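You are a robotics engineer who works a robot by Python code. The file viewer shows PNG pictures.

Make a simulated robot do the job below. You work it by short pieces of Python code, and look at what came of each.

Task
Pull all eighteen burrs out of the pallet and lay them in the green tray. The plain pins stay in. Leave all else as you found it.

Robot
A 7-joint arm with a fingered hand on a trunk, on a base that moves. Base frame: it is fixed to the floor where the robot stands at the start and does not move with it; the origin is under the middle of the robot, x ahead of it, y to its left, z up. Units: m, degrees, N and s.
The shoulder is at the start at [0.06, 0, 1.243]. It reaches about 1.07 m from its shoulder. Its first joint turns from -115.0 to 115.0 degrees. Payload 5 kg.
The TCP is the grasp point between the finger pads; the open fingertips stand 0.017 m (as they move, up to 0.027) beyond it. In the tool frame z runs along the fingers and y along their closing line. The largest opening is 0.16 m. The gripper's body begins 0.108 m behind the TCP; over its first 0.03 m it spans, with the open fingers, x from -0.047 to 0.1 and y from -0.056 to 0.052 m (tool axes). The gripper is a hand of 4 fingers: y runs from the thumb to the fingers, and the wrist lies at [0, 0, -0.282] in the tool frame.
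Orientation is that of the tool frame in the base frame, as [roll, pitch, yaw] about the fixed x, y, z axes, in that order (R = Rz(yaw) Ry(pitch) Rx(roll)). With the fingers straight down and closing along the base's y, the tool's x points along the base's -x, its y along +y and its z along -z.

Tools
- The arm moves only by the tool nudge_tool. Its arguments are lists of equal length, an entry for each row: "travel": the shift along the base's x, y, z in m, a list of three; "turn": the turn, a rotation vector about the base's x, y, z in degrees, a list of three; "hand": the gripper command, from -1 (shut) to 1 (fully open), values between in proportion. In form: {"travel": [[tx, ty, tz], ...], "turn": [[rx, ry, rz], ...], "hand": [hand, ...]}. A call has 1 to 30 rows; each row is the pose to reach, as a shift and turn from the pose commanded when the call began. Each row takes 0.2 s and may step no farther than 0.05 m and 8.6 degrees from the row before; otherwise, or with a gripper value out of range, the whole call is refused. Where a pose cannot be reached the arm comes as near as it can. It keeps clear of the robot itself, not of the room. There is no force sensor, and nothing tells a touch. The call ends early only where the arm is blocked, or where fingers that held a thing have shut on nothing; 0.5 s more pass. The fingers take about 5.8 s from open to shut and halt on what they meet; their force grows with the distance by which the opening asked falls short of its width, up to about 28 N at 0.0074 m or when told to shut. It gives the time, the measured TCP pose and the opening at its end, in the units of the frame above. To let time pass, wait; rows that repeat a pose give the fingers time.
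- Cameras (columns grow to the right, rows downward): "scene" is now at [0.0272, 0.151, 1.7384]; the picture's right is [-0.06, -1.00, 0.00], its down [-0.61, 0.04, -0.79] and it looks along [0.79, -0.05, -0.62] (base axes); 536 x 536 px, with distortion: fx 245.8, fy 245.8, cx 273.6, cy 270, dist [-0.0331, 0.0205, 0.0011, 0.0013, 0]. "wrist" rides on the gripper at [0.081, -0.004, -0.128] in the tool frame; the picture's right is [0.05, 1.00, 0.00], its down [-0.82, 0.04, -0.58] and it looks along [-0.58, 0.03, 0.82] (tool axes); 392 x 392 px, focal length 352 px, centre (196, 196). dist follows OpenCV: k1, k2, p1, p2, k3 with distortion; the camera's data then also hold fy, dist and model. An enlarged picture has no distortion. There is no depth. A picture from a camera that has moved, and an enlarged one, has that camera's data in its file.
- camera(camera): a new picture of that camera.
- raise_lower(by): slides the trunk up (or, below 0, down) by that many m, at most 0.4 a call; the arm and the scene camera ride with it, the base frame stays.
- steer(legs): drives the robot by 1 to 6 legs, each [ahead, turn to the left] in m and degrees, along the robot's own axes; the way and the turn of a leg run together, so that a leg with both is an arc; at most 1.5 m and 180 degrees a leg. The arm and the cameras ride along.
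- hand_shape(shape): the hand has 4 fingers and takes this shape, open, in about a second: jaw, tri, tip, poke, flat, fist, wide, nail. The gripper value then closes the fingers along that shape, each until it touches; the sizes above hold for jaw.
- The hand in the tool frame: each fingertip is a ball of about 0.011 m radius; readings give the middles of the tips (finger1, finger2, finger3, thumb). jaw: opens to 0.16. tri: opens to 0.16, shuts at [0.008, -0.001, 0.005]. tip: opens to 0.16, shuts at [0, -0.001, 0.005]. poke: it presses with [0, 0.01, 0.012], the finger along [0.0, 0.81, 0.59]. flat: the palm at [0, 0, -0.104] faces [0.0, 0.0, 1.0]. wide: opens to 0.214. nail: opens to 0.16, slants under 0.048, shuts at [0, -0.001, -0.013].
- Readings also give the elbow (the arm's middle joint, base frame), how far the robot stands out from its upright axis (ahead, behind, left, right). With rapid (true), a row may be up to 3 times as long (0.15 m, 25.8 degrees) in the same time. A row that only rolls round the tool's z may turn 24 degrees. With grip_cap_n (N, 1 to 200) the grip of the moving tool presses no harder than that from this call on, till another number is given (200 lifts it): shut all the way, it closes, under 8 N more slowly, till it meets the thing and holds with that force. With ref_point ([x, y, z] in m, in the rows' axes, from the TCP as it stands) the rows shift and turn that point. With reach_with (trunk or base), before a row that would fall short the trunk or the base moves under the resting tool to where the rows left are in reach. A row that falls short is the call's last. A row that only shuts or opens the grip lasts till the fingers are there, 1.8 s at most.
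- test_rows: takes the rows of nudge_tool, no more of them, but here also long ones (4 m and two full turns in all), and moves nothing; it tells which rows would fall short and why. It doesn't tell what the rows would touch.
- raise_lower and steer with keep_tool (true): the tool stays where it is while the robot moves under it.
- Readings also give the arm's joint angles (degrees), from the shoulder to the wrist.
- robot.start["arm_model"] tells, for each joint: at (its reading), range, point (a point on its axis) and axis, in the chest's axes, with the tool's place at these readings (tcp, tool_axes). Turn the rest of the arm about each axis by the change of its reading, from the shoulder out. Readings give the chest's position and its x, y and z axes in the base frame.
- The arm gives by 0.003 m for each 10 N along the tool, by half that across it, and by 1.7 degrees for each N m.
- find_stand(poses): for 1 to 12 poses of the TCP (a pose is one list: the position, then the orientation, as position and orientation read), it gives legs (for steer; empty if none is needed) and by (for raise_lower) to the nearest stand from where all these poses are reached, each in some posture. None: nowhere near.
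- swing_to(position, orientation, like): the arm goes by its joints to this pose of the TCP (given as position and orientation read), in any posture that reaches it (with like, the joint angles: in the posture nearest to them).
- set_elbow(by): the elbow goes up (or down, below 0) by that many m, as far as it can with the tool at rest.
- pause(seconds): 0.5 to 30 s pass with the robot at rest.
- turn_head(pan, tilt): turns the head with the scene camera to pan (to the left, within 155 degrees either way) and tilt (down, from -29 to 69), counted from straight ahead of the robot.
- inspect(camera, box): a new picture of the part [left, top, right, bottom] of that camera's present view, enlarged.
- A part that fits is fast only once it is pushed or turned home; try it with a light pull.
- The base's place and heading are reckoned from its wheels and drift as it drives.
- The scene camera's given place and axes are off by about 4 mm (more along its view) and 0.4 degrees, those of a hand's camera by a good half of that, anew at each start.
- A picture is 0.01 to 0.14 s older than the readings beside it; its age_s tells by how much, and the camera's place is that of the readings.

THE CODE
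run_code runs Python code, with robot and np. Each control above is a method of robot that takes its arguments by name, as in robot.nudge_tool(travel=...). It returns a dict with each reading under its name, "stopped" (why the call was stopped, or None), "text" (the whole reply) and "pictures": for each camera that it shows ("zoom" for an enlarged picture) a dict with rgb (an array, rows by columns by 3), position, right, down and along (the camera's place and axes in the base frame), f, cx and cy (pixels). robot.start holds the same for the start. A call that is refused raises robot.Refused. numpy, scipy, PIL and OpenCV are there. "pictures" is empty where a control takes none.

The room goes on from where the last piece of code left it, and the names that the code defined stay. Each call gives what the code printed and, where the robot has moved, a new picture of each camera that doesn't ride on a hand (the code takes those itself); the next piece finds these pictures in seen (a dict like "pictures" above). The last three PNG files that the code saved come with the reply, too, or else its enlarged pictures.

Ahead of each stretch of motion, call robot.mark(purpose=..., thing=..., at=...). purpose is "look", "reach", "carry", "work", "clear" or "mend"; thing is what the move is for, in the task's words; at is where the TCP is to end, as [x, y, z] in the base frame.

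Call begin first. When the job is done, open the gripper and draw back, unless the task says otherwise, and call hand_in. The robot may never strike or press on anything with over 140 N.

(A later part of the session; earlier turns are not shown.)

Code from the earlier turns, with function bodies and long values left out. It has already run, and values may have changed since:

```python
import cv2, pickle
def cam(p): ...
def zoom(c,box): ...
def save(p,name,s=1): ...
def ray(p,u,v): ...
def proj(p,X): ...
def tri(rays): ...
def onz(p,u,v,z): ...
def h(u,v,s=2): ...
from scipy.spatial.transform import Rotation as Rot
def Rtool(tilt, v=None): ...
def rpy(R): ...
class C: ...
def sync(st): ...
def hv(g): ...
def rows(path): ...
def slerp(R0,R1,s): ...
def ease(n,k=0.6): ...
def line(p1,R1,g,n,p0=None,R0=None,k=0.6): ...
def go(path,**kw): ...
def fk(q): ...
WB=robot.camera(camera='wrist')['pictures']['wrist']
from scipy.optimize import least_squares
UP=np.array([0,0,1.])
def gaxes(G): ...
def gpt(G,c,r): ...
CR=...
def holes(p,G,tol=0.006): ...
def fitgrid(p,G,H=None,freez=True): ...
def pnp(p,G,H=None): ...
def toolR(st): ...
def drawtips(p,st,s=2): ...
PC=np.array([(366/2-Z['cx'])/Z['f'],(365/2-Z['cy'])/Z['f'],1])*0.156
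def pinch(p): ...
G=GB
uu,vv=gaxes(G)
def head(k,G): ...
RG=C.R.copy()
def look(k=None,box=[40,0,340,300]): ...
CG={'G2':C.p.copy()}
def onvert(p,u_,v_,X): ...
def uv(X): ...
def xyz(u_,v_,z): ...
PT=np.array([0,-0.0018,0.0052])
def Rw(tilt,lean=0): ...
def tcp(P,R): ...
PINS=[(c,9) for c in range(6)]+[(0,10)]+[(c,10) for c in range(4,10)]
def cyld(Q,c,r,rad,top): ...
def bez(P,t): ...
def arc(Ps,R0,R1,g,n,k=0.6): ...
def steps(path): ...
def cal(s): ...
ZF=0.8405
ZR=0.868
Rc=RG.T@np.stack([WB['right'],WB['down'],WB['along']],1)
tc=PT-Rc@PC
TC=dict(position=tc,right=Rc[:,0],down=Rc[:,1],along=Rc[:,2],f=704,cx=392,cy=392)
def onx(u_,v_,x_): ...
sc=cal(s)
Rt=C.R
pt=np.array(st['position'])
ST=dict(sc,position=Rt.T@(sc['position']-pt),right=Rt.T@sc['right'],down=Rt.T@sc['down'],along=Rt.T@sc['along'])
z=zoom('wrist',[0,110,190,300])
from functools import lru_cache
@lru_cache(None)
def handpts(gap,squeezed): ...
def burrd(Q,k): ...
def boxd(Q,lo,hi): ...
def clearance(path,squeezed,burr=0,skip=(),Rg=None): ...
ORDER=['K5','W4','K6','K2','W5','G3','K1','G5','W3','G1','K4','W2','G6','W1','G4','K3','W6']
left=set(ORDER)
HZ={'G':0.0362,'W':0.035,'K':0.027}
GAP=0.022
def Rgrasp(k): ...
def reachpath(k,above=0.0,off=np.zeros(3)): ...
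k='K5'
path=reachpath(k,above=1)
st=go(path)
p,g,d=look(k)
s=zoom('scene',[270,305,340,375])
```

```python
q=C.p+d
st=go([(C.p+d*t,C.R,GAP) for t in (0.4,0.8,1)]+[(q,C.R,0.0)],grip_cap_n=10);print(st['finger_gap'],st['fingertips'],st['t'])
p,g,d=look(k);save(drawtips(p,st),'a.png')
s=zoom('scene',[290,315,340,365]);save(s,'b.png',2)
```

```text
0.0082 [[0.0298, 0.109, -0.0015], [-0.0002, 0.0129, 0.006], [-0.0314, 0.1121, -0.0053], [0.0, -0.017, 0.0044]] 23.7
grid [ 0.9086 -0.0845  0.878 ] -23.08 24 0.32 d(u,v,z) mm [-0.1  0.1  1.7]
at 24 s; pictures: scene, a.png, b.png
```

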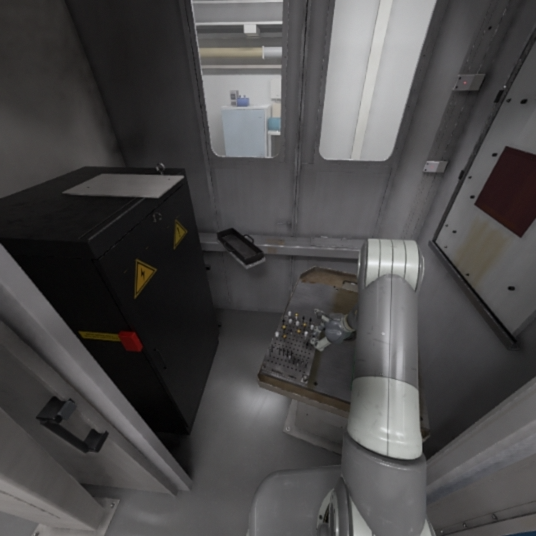

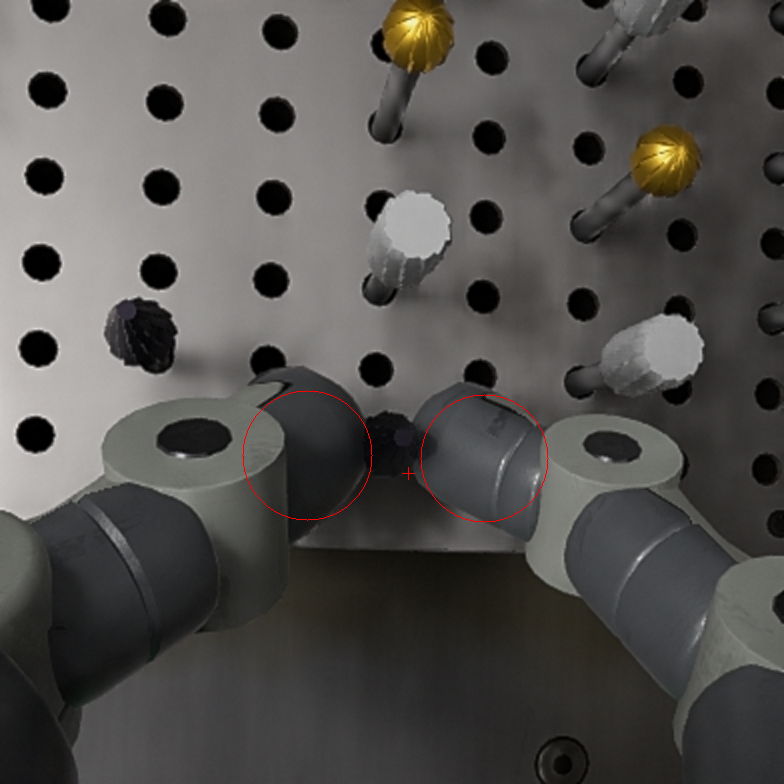

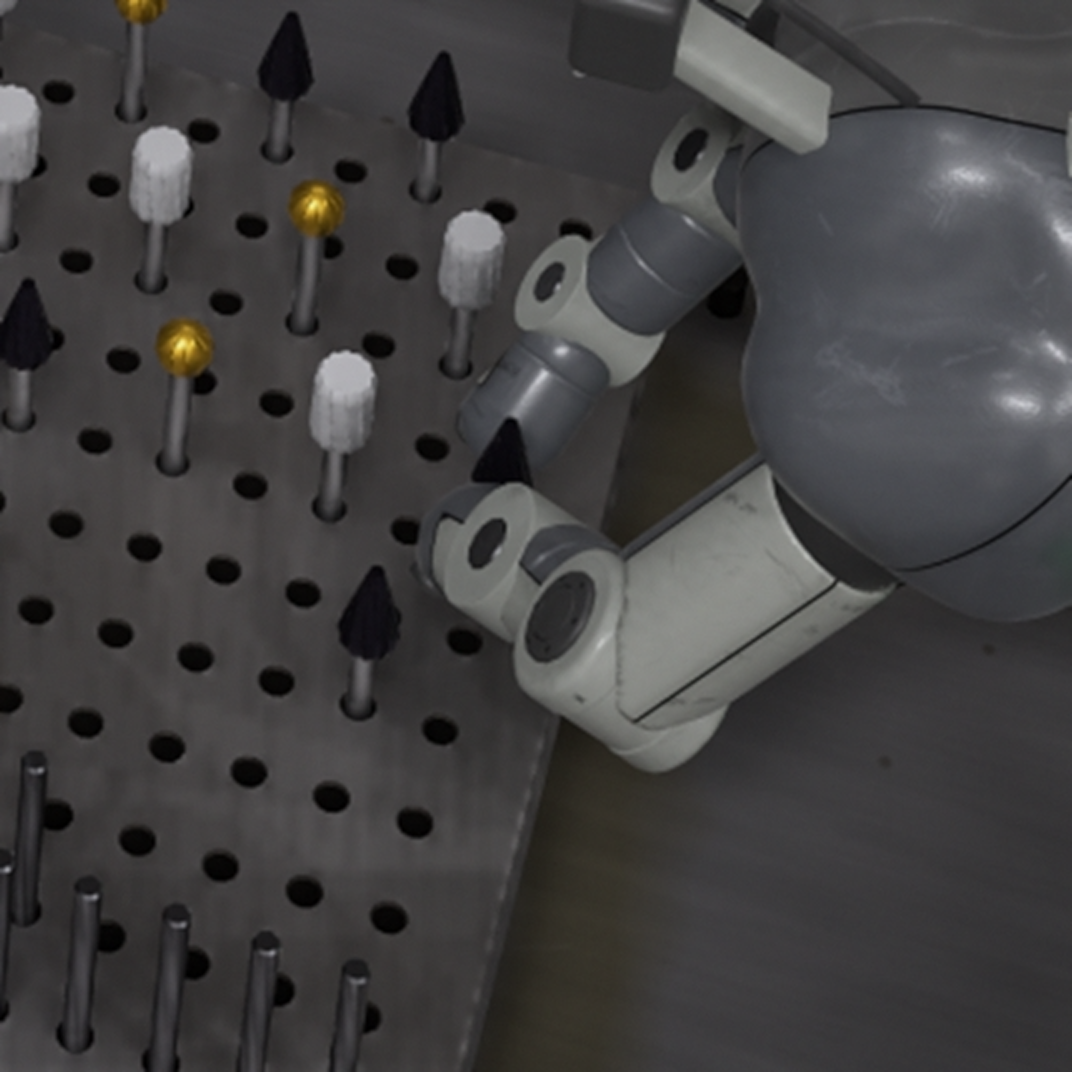

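```python
p0=C.p.copy();RGk=C.R.copy()
robot.mark(purpose='work',thing='burr',at=[float(x) for x in p0+[0,0,0.045]])
st=go([(p0+UP*z,C.R,0.0) for z in (0.004,0.012,0.022,0.034,0.045)]);print(st['finger_gap'],st['fingertips'],st['t'])
p,g,d=look(k);save(drawtips(p,st),'a.png')
s=zoom('scene',[290,315,340,365]);save(s,'b.png',2)
```

```text
0.0083 [[0.0304, 0.1064, -0.0003], [-0.0002, 0.0129, 0.006], [-0.0294, 0.0976, 0.004], [0.0, -0.017, 0.0044]] 25.3
grid [ 0.907  -0.0855  0.8776] -23.01 33 0.23 d(u,v,z) mm [  0.9   0.1 -43.1]
at 25 s; pictures: scene, a.png, b.png
```

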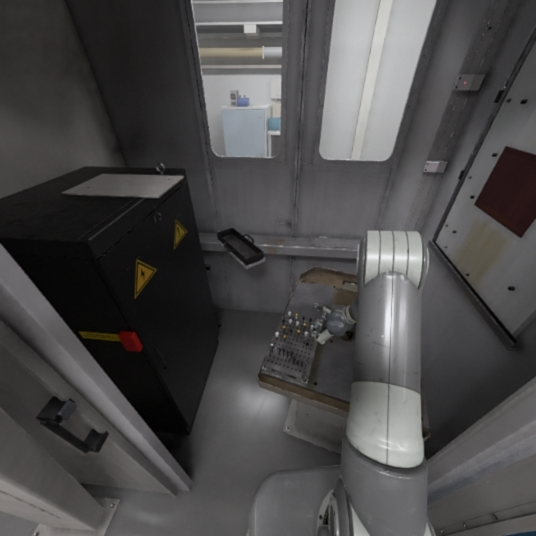

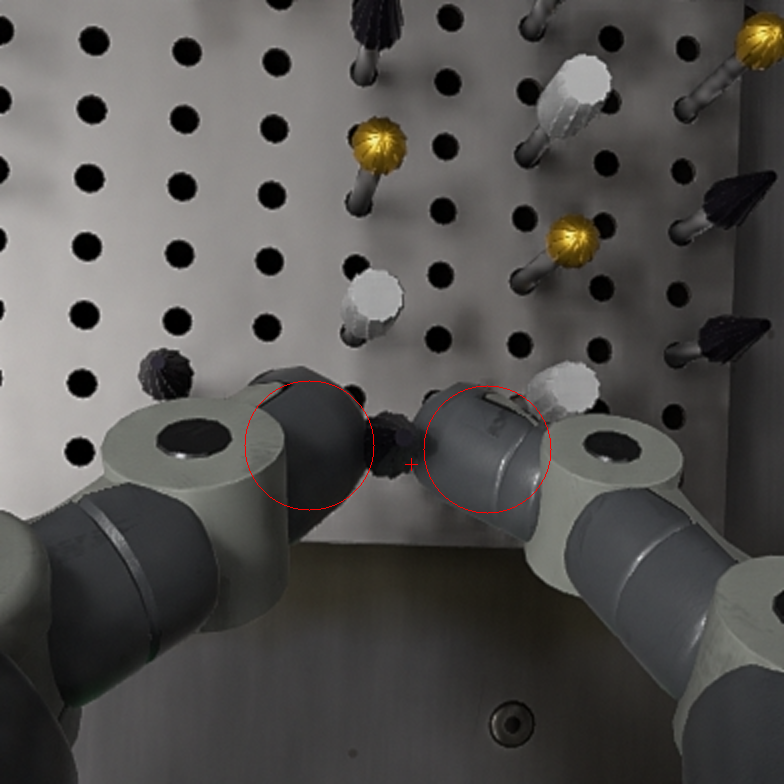

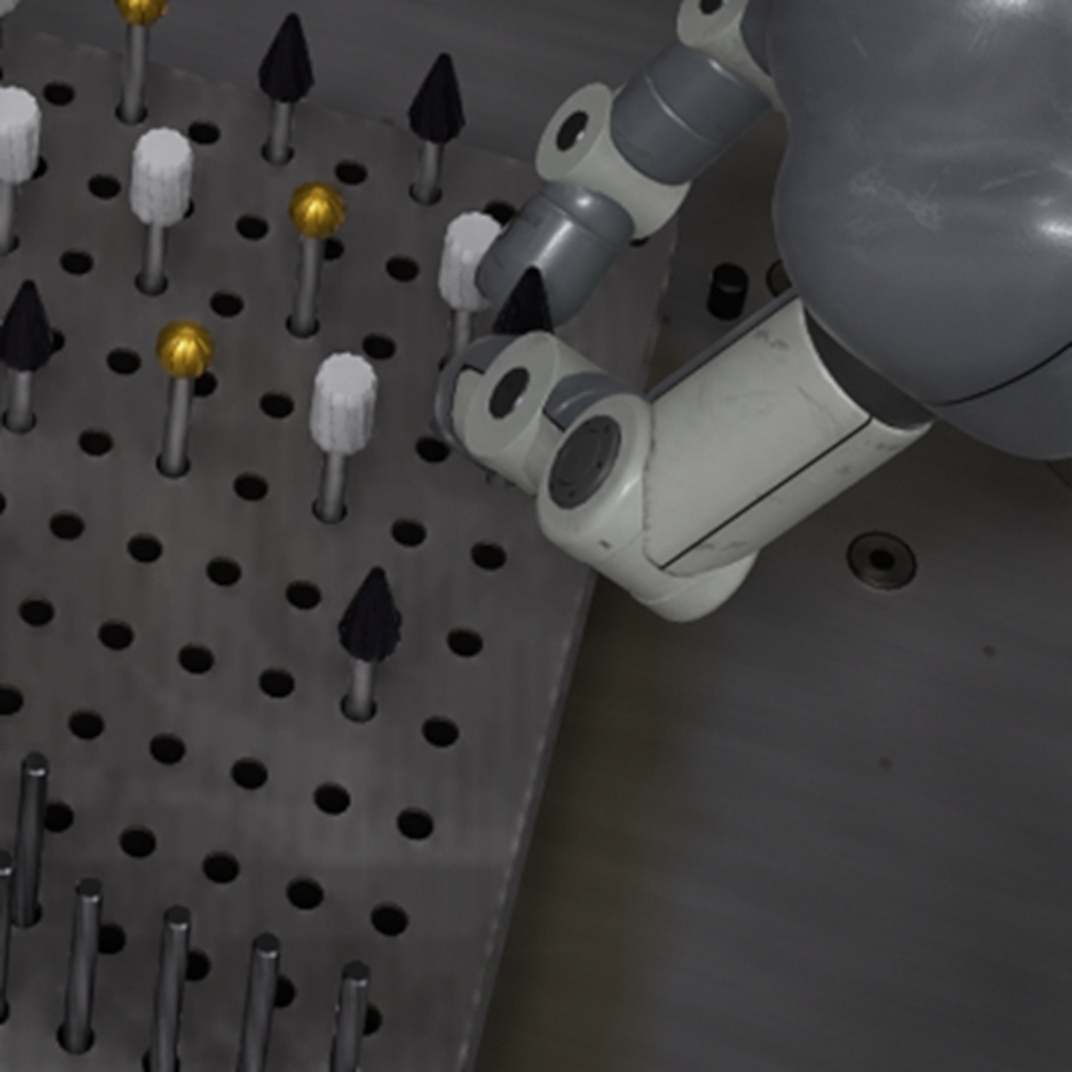

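```python
LB={'K':0.054,'W':0.063,'G':0.0645}
def walld(Q): return np.min([boxd(Q,[0.173,-0.226,.8],[0.178,0.005,ZR]),boxd(Q,[0.321,-0.226,.8],[0.326,0.005,ZR]),boxd(Q,[0.173,-0.226,.8],[0.326,-0.222,ZR]),boxd(Q,[0.173,0.0,.8],[0.326,0.005,ZR])],0)
def toQ(W): D=W-G['o'];return np.stack([D@uu,D@vv,W[:,2]],1)
def laypose(k,u_,v_,vfill=None):
    best=None;vfill=v_+0.004 if vfill is None else vfill
    X=np.vstack([handpts(0.008,True)[1],handpts(GAP,False)[1]]);r=np.r_[handpts(0.008,True)[2],handpts(GAP,False)[2]]
    for tilt in (20,25,30,35,40):
        for lean in (0,4,8,12,16,20):
            R=Rw(tilt,lean);dn=R@Rgrasp(k).T@-UP
            z=ZF+0.0025+0.003-dn[2]*LB[k[0]]
            Q0=toQ(xyz(u_,v_,0)+(X-PT)@R.T)
            while True:
                Q=Q0+[0,0,z]
                if min((walld(Q)-r).min()-0.005,(Q[:,2]-r-ZF).min()-0.007,(boxd(Q,[0.2,vfill,.8],[0.32,0,ZF+0.012])-r).min()-0.003)>=0: break
                z+=0.001
            c=z+0.00015*tilt+0.00005*lean
            if best is None or c<best[0]: best=(c,tilt,lean,round(z,4))
    return best[1:]
SL={k:((0.226,0.248)[i%2]+(0.004 if k[0]=='K' else 0),-0.047-0.0085*i) for i,k in enumerate(ORDER)}
for k in ORDER: print(k,np.round(SL[k],3),laypose(k,*SL[k]))
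```

```text
K5 [ 0.23  -0.047] (35, 12, np.float64(0.8655))
W4 [ 0.248 -0.056] (40, 12, np.float64(0.8658))
K6 [ 0.23  -0.064] (35, 12, np.float64(0.8655))
K2 [ 0.252 -0.073] (35, 16, np.float64(0.8667))
W5 [ 0.226 -0.081] (35, 16, np.float64(0.8689))
G3 [ 0.248 -0.09 ] (35, 20, np.float64(0.8692))
K1 [ 0.23  -0.098] (30, 20, np.float64(0.8687))
G5 [ 0.248 -0.107] (35, 20, np.float64(0.8692))
W3 [ 0.226 -0.115] (40, 16, np.float64(0.8668))
G1 [ 0.248 -0.124] (40, 12, np.float64(0.8672))
K4 [ 0.23  -0.132] (35, 12, np.float64(0.8655))
W2 [ 0.248 -0.14 ] (40, 12, np.float64(0.8668))
G6 [ 0.226 -0.149] (40, 16, np.float64(0.8672))
W1 [ 0.248 -0.158] (40, 12, np.float64(0.8668))
G4 [ 0.226 -0.166] (35, 12, np.float64(0.8685))
K3 [ 0.252 -0.174] (30, 8, np.float64(0.8721))
W6 [ 0.226 -0.183] (30, 8, np.float64(0.8759))
at 25 s; pictures: none, as the robot has not moved
```

```python
def carrypath(k,p_start,R0,slot=None,vfill=None,pose=None):
    u_,v_=SL[k] if slot is None else slot
    tilt,lean,z=laypose(k,u_,v_,vfill) if pose is None else pose
    R1=Rw(tilt,lean);Pa=p_start+R0@PT;Pb=xyz(u_,v_,z)
    n=int(np.clip(np.ceil(Rot.from_matrix(R1@R0.T).magnitude()*57.3/6.0),12,16))
    path=arc([Pa,Pa+UP*0.045+uu*0.04,Pb+UP*0.11-uu*0.01,Pb+UP*0.008],R0,R1,0.0,n,k=0.6)
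    path+=[(tcp(Pb+UP*0.002,R1),R1,0.0),(tcp(Pb,R1),R1,0.0)]
    return path
def release():
    robot.mark(purpose='clear',thing='burr',at=[float(x) for x in C.p])
    return go([(C.p,C.R,GAP)])
path=carrypath(k,C.p,C.R);left.discard(k)
print(steps(path),clearance(path,True,LB['K'],Rg=RGk))
robot.mark(purpose='carry',thing='burr',at=[float(x) for x in path[-1][0]])
st=go(path);print(st['finger_gap'],st['position'],C.p,st['t'])
s0=zoom('scene',[335,335,405,405])
if not st['stopped']: st=release()
s=zoom('scene',[335,335,405,405]);save(np.hstack([s0['rgb'],s['rgb']]),'b.png',1.4)
```

```text
(np.float64(0.0358), np.float64(7.0)) {'floor': (20.6, 'thn'), 'floor/b': (9.5, 'burr'), 'pallet': (62.2, 'thn'), 'wall': (8.5, 'thj'), 'wall/b': (32.2, 'burr'), 'burrs': (24.1, 'th'), 'burrs/b': (0.5, 'burr')}
0.0084 [0.6549, -0.222, 0.8795] [ 0.65326027 -0.2202607   0.88061002] 28.4
at 30 s; pictures: scene, b.png
```

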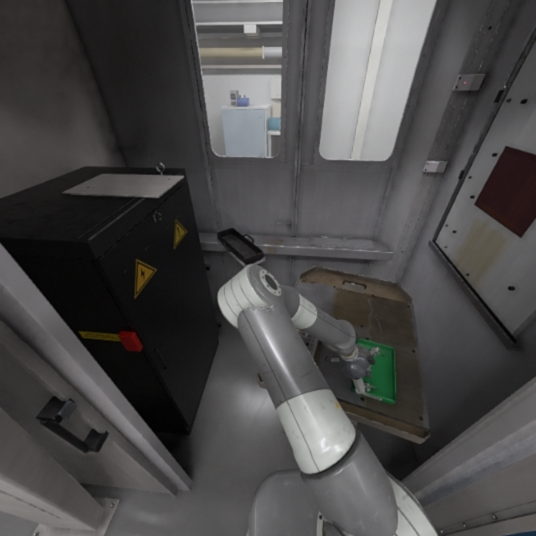

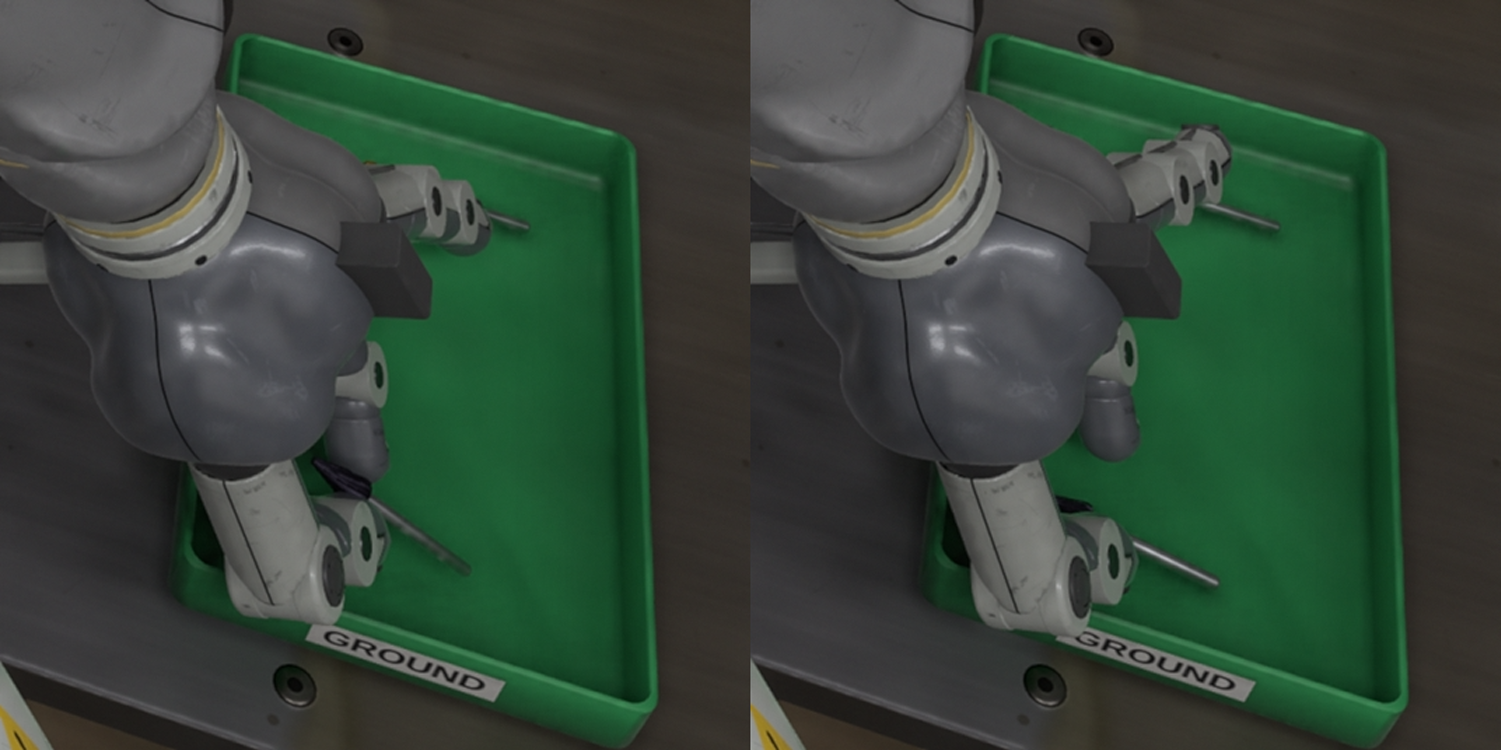

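```python
TODO=ORDER[1:];left=set(TODO)
SL={n:((0.226,0.248)[i%2]+(0.004 if n[0]=='K' else 0),-0.046-0.008*i) for i,n in enumerate(TODO)}
NEAR=[([0.2,-0.19,.8],[0.235,-0.172,ZF+0.012]),([0.2,-0.195,.8],[0.285,-0.175,ZF+0.007])]
def laypose(k,u_,v_,vfill=None):
    best=None;vfill=v_+0.004 if vfill is None else vfill
    X=np.vstack([handpts(0.008,True)[1],handpts(GAP,False)[1]]);r=np.r_[handpts(0.008,True)[2],handpts(GAP,False)[2]]
    for tilt in (20,25,30,35,40):
        for lean in (0,4,8,12,16,20):
            R=Rw(tilt,lean);dn=R@Rgrasp(k).T@-UP
            z=ZF+0.0025+0.003-dn[2]*LB[k[0]]
            Q0=toQ(xyz(u_,v_,0)+(X-PT)@R.T)
            while True:
                Q=Q0+[0,0,z]
                if min((walld(Q)-r).min()-0.005,(Q[:,2]-r-ZF).min()-0.007,*[(boxd(Q,*b)-r).min()-0.003 for b in NEAR+[([0.2,vfill,.8],[0.32,0,ZF+0.012])]])>=0: break
                z+=0.001
            c=z+0.00015*tilt+0.00005*lean
            if best is None or c<best[0]: best=(c,tilt,lean,round(float(z),4))
    return best[1:]
OFFC=np.array([0.0003,-0.0005,0.0007])
def reach(k):
    path=reachpath(k,off=OFFC);cl=clearance(path,False,skip=(k,))
    print(k,'reach',steps(path),cl)
    assert min(v[0] for v in cl.values())>3
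    robot.mark(purpose='reach',thing='burr',at=[float(x) for x in path[-1][0]])
    st=go(path);assert not st['stopped']
    C.pic,g,d=look(k);return d
def grip(k,d):
    assert np.linalg.norm(d)<0.005
    path=[]
    q=C.p.copy()
    if np.hypot(d[0],d[1])>0.0013 or abs(d[2])>0.002:
        q=C.p+d*0.8;path=[(q,C.R,GAP)]
    st=go(path+[(q,C.R,0.0)]);print('  gap',st['finger_gap'],'t',st['t']);return st
d=reach('W4');p1=C.pic
st=grip('W4',d)
p,g,d=look('W4');save(np.hstack([p1['rgb'],p['rgb']]),'a.png',1.8)
```

```text
W4 reach (np.float64(0.0458), np.float64(7.5)) {'floor': (35.3, 'thn'), 'pallet': (21.6, 'thn'), 'wall': (16.4, 'thn'), 'burrs': (8.6, 'thj')}
grid [ 0.9096 -0.0857  0.8785] -22.96 20 0.29 d(u,v,z) mm [0.2 0.4 0.7]
  gap 0.0081 t 34.6
grid [ 0.9093 -0.0857  0.8785] -23.0 20 0.26 d(u,v,z) mm [0.3 0.5 0.6]
at 35 s; pictures: scene, a.png
```

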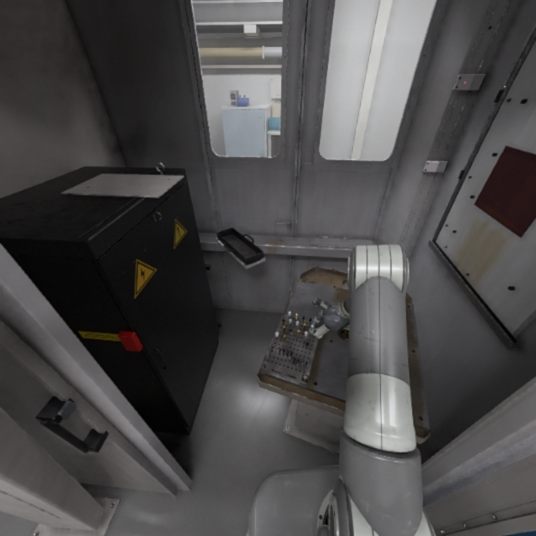

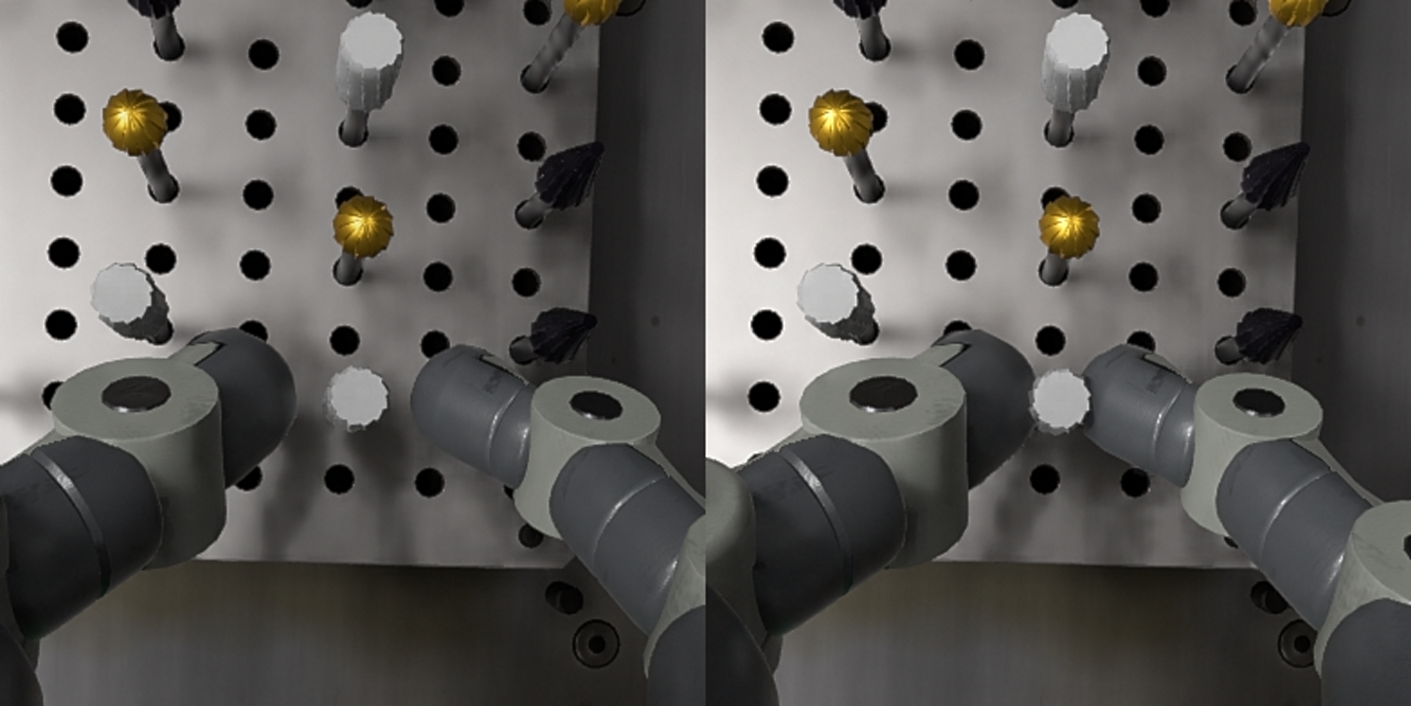

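```python
def pull(k,d=None):
    path=[];q=C.p.copy()
    if d is not None:
        assert np.linalg.norm(d)<0.005
        if np.hypot(d[0],d[1])>0.0013 or abs(d[2])>0.002:
            q=C.p+d*0.8;path=[(q,C.R,GAP)]
        path+=[(q,C.R,0.0)]
    path+=[(q+UP*z,C.R,0.0) for z in (0.005,0.014,0.026,0.038,0.046)]
    robot.mark(purpose='work',thing='burr',at=[float(x) for x in path[-1][0]])
    st=go(path);print('  pulled gap',st['finger_gap'],'t',st['t'])
    C.pic2=zoom('wrist',[40,0,340,300])
    assert not st['stopped'] and st['finger_gap']>0.003
    left.discard(k)
def carry(k,**kw):
    path=carrypath(k,C.p,C.R,**kw);cl=clearance(path,True,LB[k[0]],Rg=C.R);print('  carry',steps(path),cl)
    assert min(v[0] for v in cl.values())>2
    robot.mark(purpose='carry',thing='burr',at=[float(x) for x in path[-1][0]])
    st=go(path);print('  at tray gap',st['finger_gap'],(np.array(st['position'])-C.p).round(4),'t',st['t'])
    C.s0=zoom('scene',[335,335,405,405])
    assert not st['stopped'] and st['finger_gap']>0.003
    st=release();C.s1=zoom('scene',[335,335,405,405]);C.w1=robot.camera(camera='wrist')['pictures']['wrist']
def sheet(name):
    a=np.hstack([C.pic['rgb'],C.pic2['rgb'],C.w1['rgb']]);b=np.hstack([C.s0['rgb'],C.s1['rgb']])
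    save(np.vstack([a,cv2.resize(b,(a.shape[1],a.shape[1]//2))]),name)
pull('W4');carry('W4');sheet('a.png')
```

```text
pulled gap 0.0081 t 35.9
  carry (np.float64(0.0328), np.float64(7.5)) {'floor': (9.2, 'thn'), 'floor/b': (6.0, 'burr'), 'pallet': (41.5, 'body'), 'wall': (10.7, 'f2j'), 'wall/b': (31.8, 'burr'), 'burrs': (40.3, 'thn'), 'burrs/b': (32.6, 'burr')}
  at tray gap 0.0081 [ 0.0008 -0.      0.0004] t 39.3
at 41 s; pictures: scene, a.png
```

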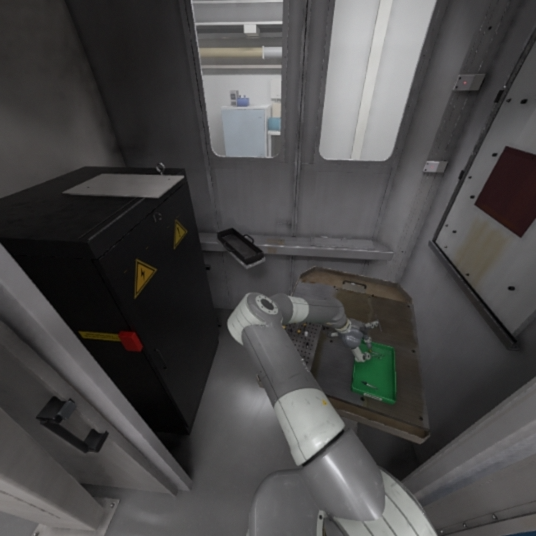

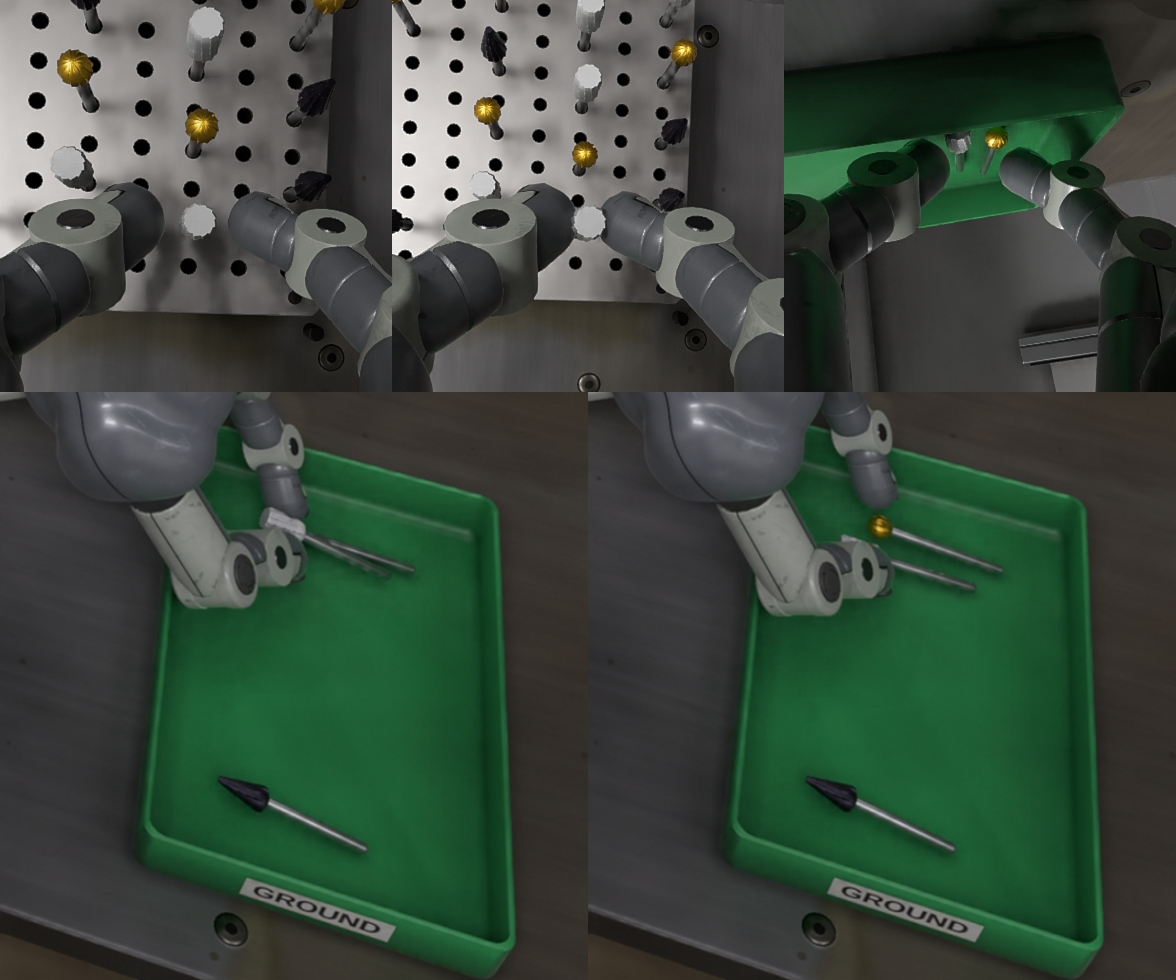

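```python
OFFC=OFFC+0.0002*uu+0.0003*vv+UP*0.0005
def cycle(k,name,**kw):
    d=reach(k);pull(k,d);carry(k,**kw);sheet(name)
cycle('K6','a.png')
```

```text
K6 reach (np.float64(0.0377), np.float64(7.9)) {'floor': (21.8, 'thn'), 'pallet': (12.3, 'thn'), 'wall': (16.2, 'f2n'), 'burrs': (6.7, 'f2n')}
grid [ 0.9077 -0.0865  0.8772] -22.99 30 0.26 d(u,v,z) mm [ 0.4 -0.1  0.3]
  pulled gap 0.0077 t 46.8
  carry (np.float64(0.0406), np.float64(7.5)) {'floor': (8.9, 'thn'), 'floor/b': (3.0, 'burr'), 'pallet': (65.0, 'thn'), 'wall': (17.9, 'spj'), 'wall/b': (16.3, 'burr'), 'burrs': (34.5, 'f2n'), 'burrs/b': (39.3, 'burr')}
  at tray gap 0.0076 [ 0.0006 -0.001  -0.0007] t 50.1
at 52 s; pictures: scene, a.png
```

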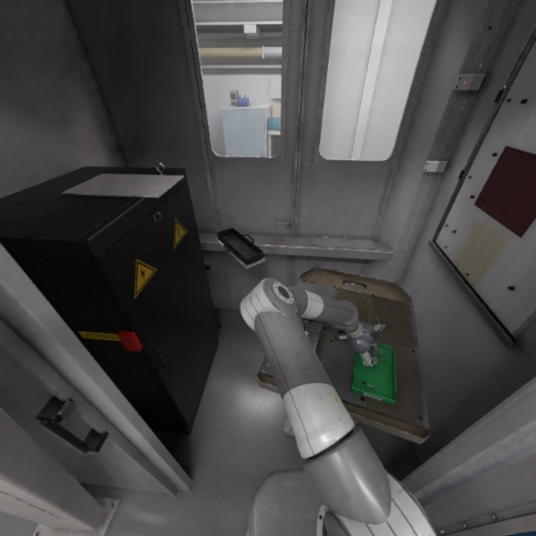

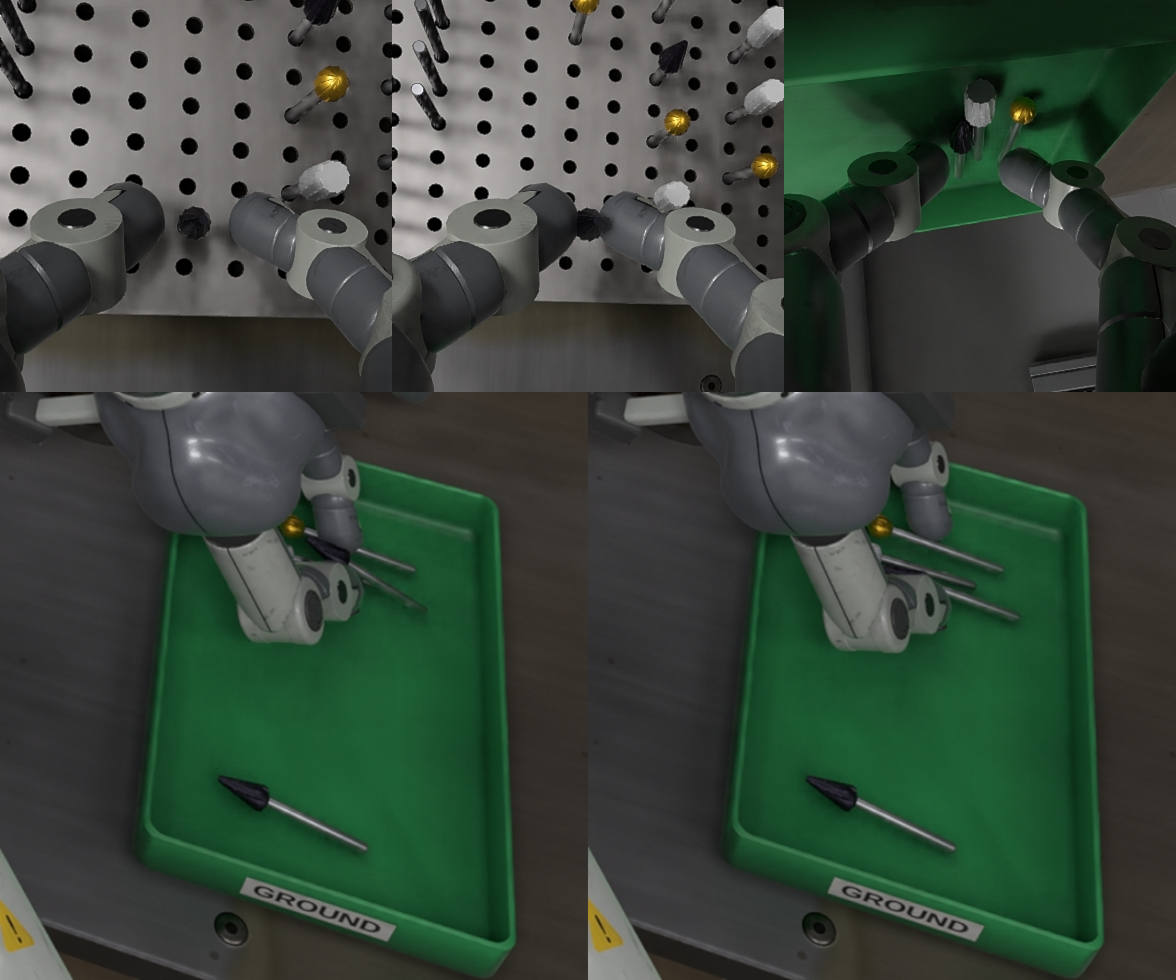

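```python
HZ['K']=0.0265
cycle('K2','a.png');cycle('W5','b.png')
```

```text
K2 reach (np.float64(0.0428), np.float64(7.4)) {'floor': (21.6, 'thn'), 'pallet': (13.6, 'thn'), 'wall': (23.1, 'f2n'), 'burrs': (7.5, 'thj')}
grid [ 0.9078 -0.0867  0.878 ] -22.89 14 0.37 d(u,v,z) mm [ 0.1 -0.1  0.1]
  pulled gap 0.0086 t 57.4
  carry (np.float64(0.0393), np.float64(7.6)) {'floor': (9.2, 'thn'), 'floor/b': (4.0, 'burr'), 'pallet': (55.8, 'body'), 'wall': (10.9, 'spj'), 'wall/b': (37.9, 'burr'), 'burrs': (38.2, 'thn'), 'burrs/b': (33.6, 'burr')}
  at tray gap 0.0086 [ 0.0009 -0.0006  0.0018] t 60.3
W5 reach (np.float64(0.0387), np.float64(7.4)) {'floor': (21.9, 'thn'), 'pallet': (22.1, 'thn'), 'wall': (30.3, 'thj'), 'burrs': (7.1, 'f2n')}
grid [ 0.909  -0.0857  0.8777] -22.95 32 0.3 d(u,v,z) mm [ 0.6 -0.1 -0.8]
  pulled gap 0.0105 t 68.0
  carry (np.float64(0.0383), np.float64(7.6)) {'floor': (9.0, 'thn'), 'floor/b': (7.0, 'burr'), 'pallet': (54.4, 'body'), 'wall': (7.7, 'spj'), 'wall/b': (9.8, 'burr'), 'burrs': (42.4, 'f2n'), 'burrs/b': (33.1, 'burr')}
  at tray gap 0.0105 [ 0.0011  0.0003 -0.0003] t 71.5
at 73 s; pictures: scene, a.png, b.png
```

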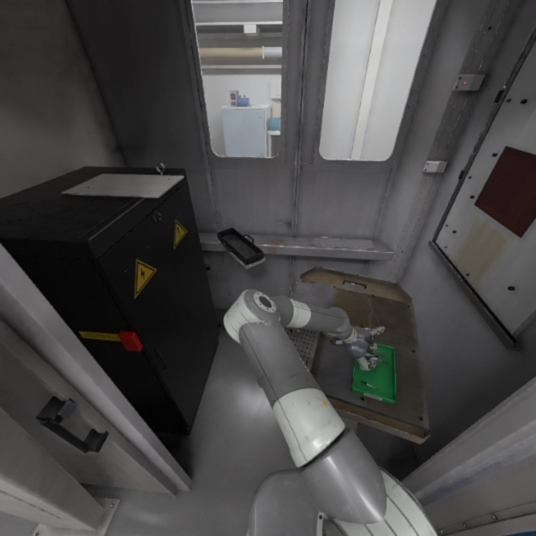

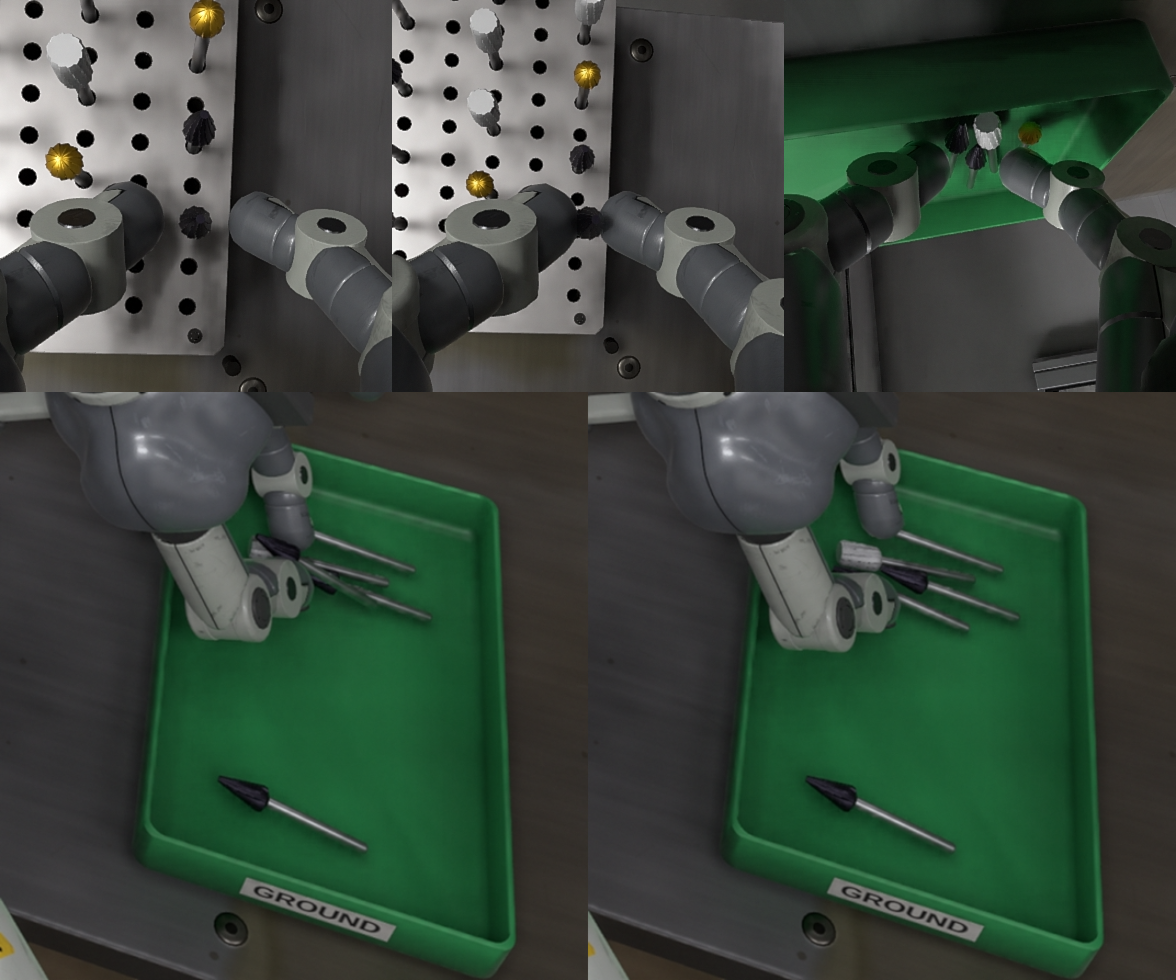

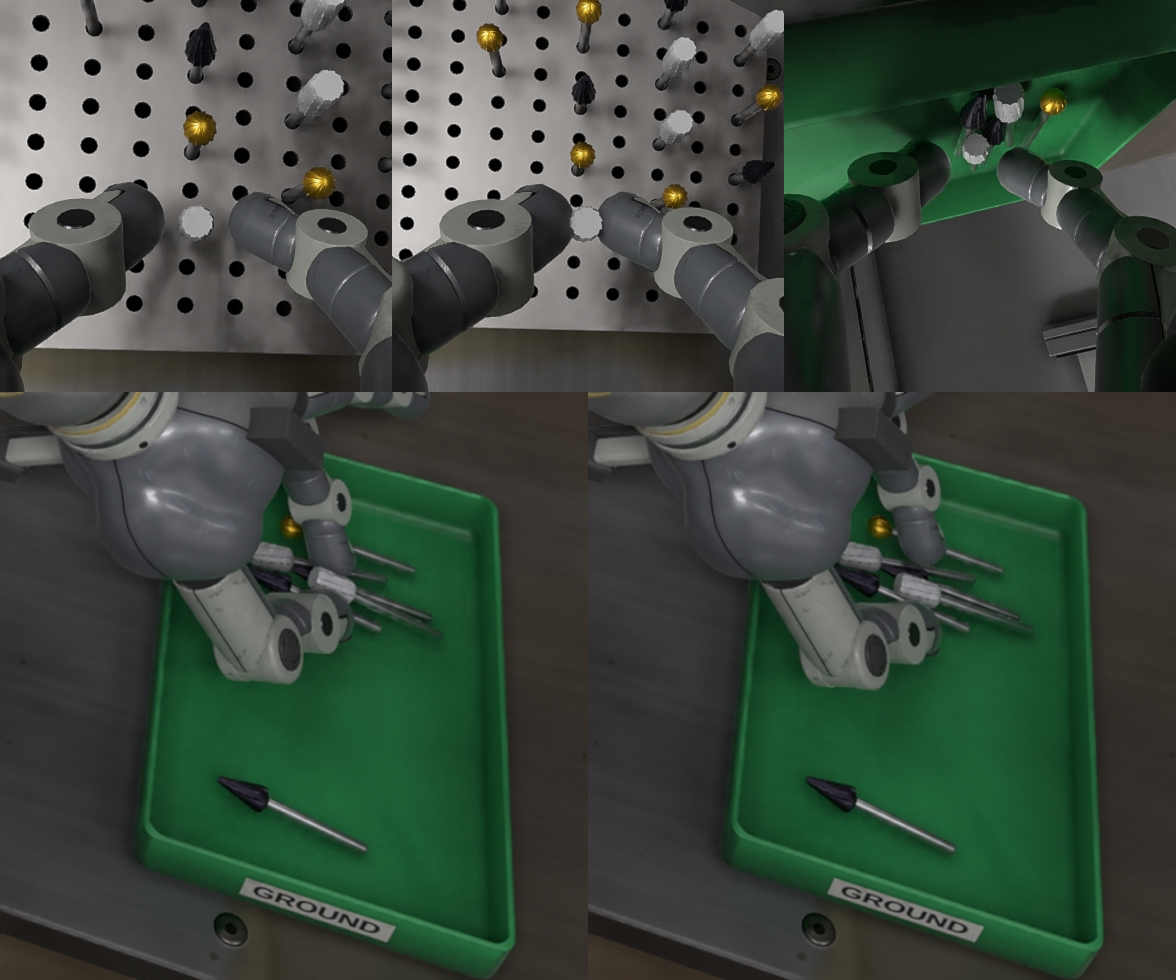

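```python
sc=cal(C.s1);f_=536/588
def spx(x,y): return ((x-588)*f_,(y-392)*f_)
X,e=tri([ray(sc,*spx(901,585)),ray(C.w1,974-784,147)]);print('W5 top face',uv(X).round(4),e)
for n,b,z_ in [('G2 ball',(880,526),.846),('G2 end',(1001,569),.843),('W4 head',(860,556),.846),('W4 end',(973,578),.843),('K6 end',(1018,617),.843),('K2 base',(876,585),.846),('K2 end',(968,629),.843),('W5 end',(1031,630),.843),('K5 tip',(807,779),.847),('K5 base',(853,798),.846),('K5 end',(954,849),.843)]:
    print(n,uv(onz(sc,*spx(*b),z_)).round(4))
print({n:np.round(SL[n],3) for n in ['W4','K6','K2','W5']})
z=zoom('wrist',[140,70,290,220]);save(cv2.convertScaleAbs(z['rgb'],alpha=1.6),'a.png',2)
```

```text
W5 top face [ 0.2435 -0.0678  0.8565] [0.00014530776016158085, 0.00014530776016135108]
G2 ball [ 0.2345 -0.0293  0.846 ]
G2 end [ 0.2926 -0.0322  0.843 ]
W4 head [ 0.2259 -0.0504  0.846 ]
W4 end [ 0.2796 -0.0421  0.843 ]
K6 end [ 0.3004 -0.057   0.843 ]
K2 base [ 0.2341 -0.0644  0.846 ]
K2 end [ 0.2777 -0.0719  0.843 ]
W5 end [ 0.3063 -0.0622  0.843 ]
K5 tip [ 0.2092 -0.1773  0.847 ]
K5 base [ 0.2294 -0.1788  0.846 ]
K5 end [ 0.2733 -0.1858  0.843 ]
{'W4': array([ 0.226, -0.046]), 'K6': array([ 0.252, -0.054]), 'K2': array([ 0.23 , -0.062]), 'W5': array([ 0.248, -0.07 ])}
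at 73 s; pictures: a.png
```

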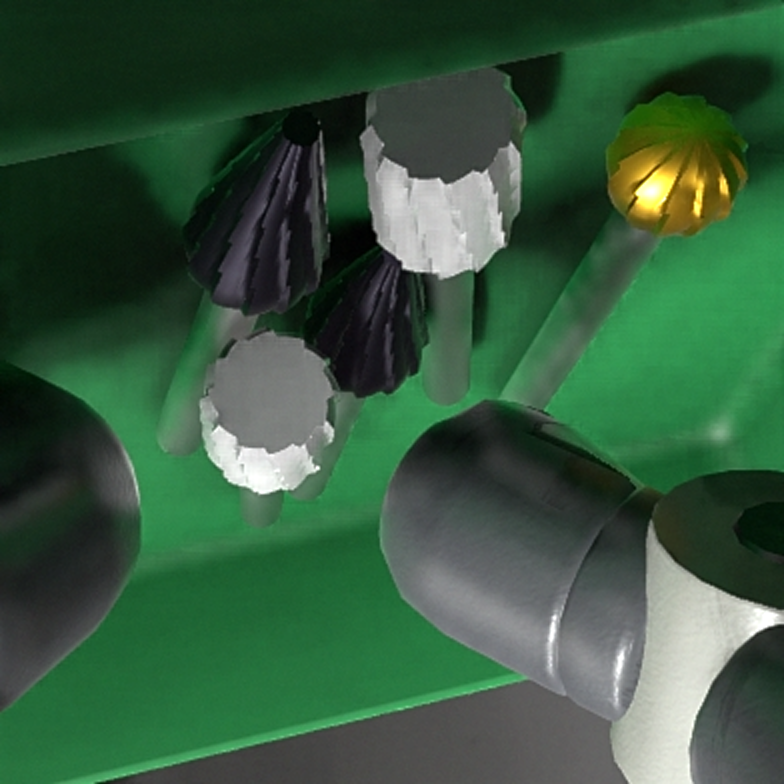

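```python
NEAR.append(([0.243,-0.074,.8],[0.262,-0.061,0.862]))
TODO=[n for n in ORDER if n in left];print(TODO)
SL={n:((0.22,0.247)[i%2]+(0.005 if n[0]=='K' else 0),-0.080-0.0086*i) for i,n in enumerate(TODO)}
HZ['G']=0.0355
OFFC=OFFC+0.0003*uu
cycle('G3','a.png')
```

```text
['G3', 'K1', 'G5', 'W3', 'G1', 'K4', 'W2', 'G6', 'W1', 'G4', 'K3', 'W6']
G3 reach (np.float64(0.0438), np.float64(8.0)) {'floor': (21.3, 'thn'), 'pallet': (22.6, 'thn'), 'wall': (37.1, 'thj'), 'burrs': (9.2, 'f2n')}
grid [ 0.9075 -0.0856  0.8781] -22.83 29 0.28 d(u,v,z) mm [-0.5  0.8 -0.7]
  pulled gap 0.0078 t 78.6
  carry (np.float64(0.0397), np.float64(7.6)) {'floor': (10.6, 'thn'), 'floor/b': (3.0, 'burr'), 'pallet': (46.6, 'body'), 'wall': (5.4, 'sp'), 'wall/b': (38.0, 'burr'), 'burrs': (43.2, 'f2n'), 'burrs/b': (33.3, 'burr')}
  at tray gap 0.0078 [ 0.0003 -0.0014  0.    ] t 81.7
at 83 s; pictures: scene, a.png
```

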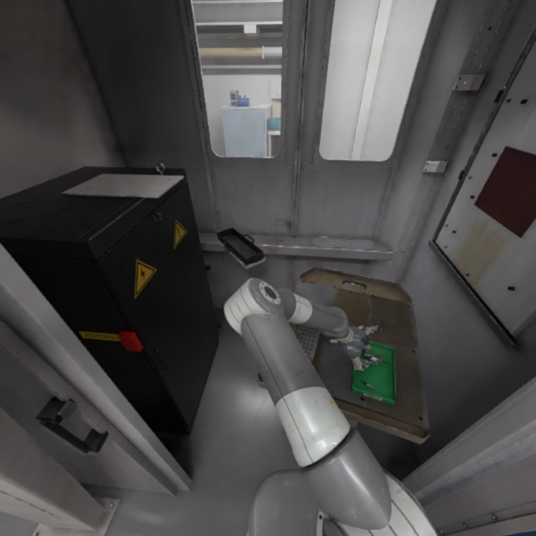

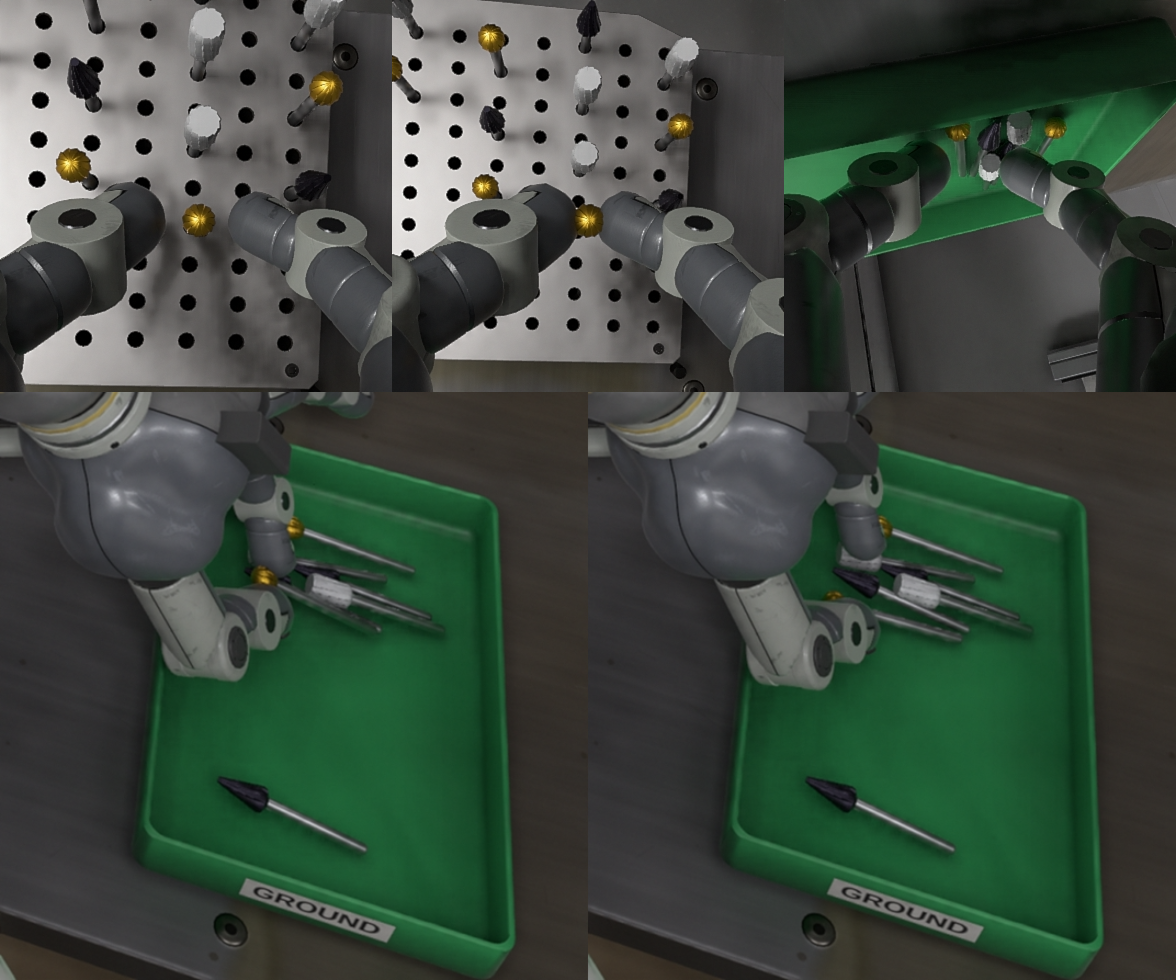

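```python
cycle('K1','a.png');cycle('G5','b.png')
```

```text
K1 reach (np.float64(0.0437), np.float64(7.5)) {'floor': (22.9, 'thn'), 'pallet': (13.6, 'thn'), 'wall': (21.5, 'thj'), 'burrs': (6.7, 'thj')}
grid [ 0.9089 -0.0858  0.8775] -22.82 17 0.34 d(u,v,z) mm [-0.5 -0.8 -0.9]
  pulled gap 0.0085 t 89.2
  carry (np.float64(0.0485), np.float64(7.2)) {'floor': (12.9, 'thn'), 'floor/b': (6.0, 'burr'), 'pallet': (65.7, 'thn'), 'wall': (11.8, 'sp'), 'wall/b': (17.7, 'burr'), 'burrs': (35.2, 'thn'), 'burrs/b': (33.6, 'burr')}
  at tray gap 0.0084 [0.0007 0.0003 0.0002] t 92.3
G5 reach (np.float64(0.0514), np.float64(7.7)) {'floor': (26.4, 'thn'), 'pallet': (22.6, 'thn'), 'wall': (48.6, 'thj'), 'burrs': (6.9, 'f2n')}
Traceback (most recent call last):
  File "code35", line 1, in <module>
    cycle('K1','a.png');cycle('G5','b.png')
                        ~~~~~^^^^^^^^^^^^^^
  File "code31", line 3, in cycle
    d=reach(k);pull(k,d);carry(k,**kw);sheet(name)
  File "code29", line 25, in reach
    st=go(path);assert not st['stopped']
  File "code8", line 15, in go
    r=robot.nudge_tool(**rows(path),**kw)
Refused: row 6 steps farther than a row can; nothing moved
at 94 s; pictures: scene, a.png
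```

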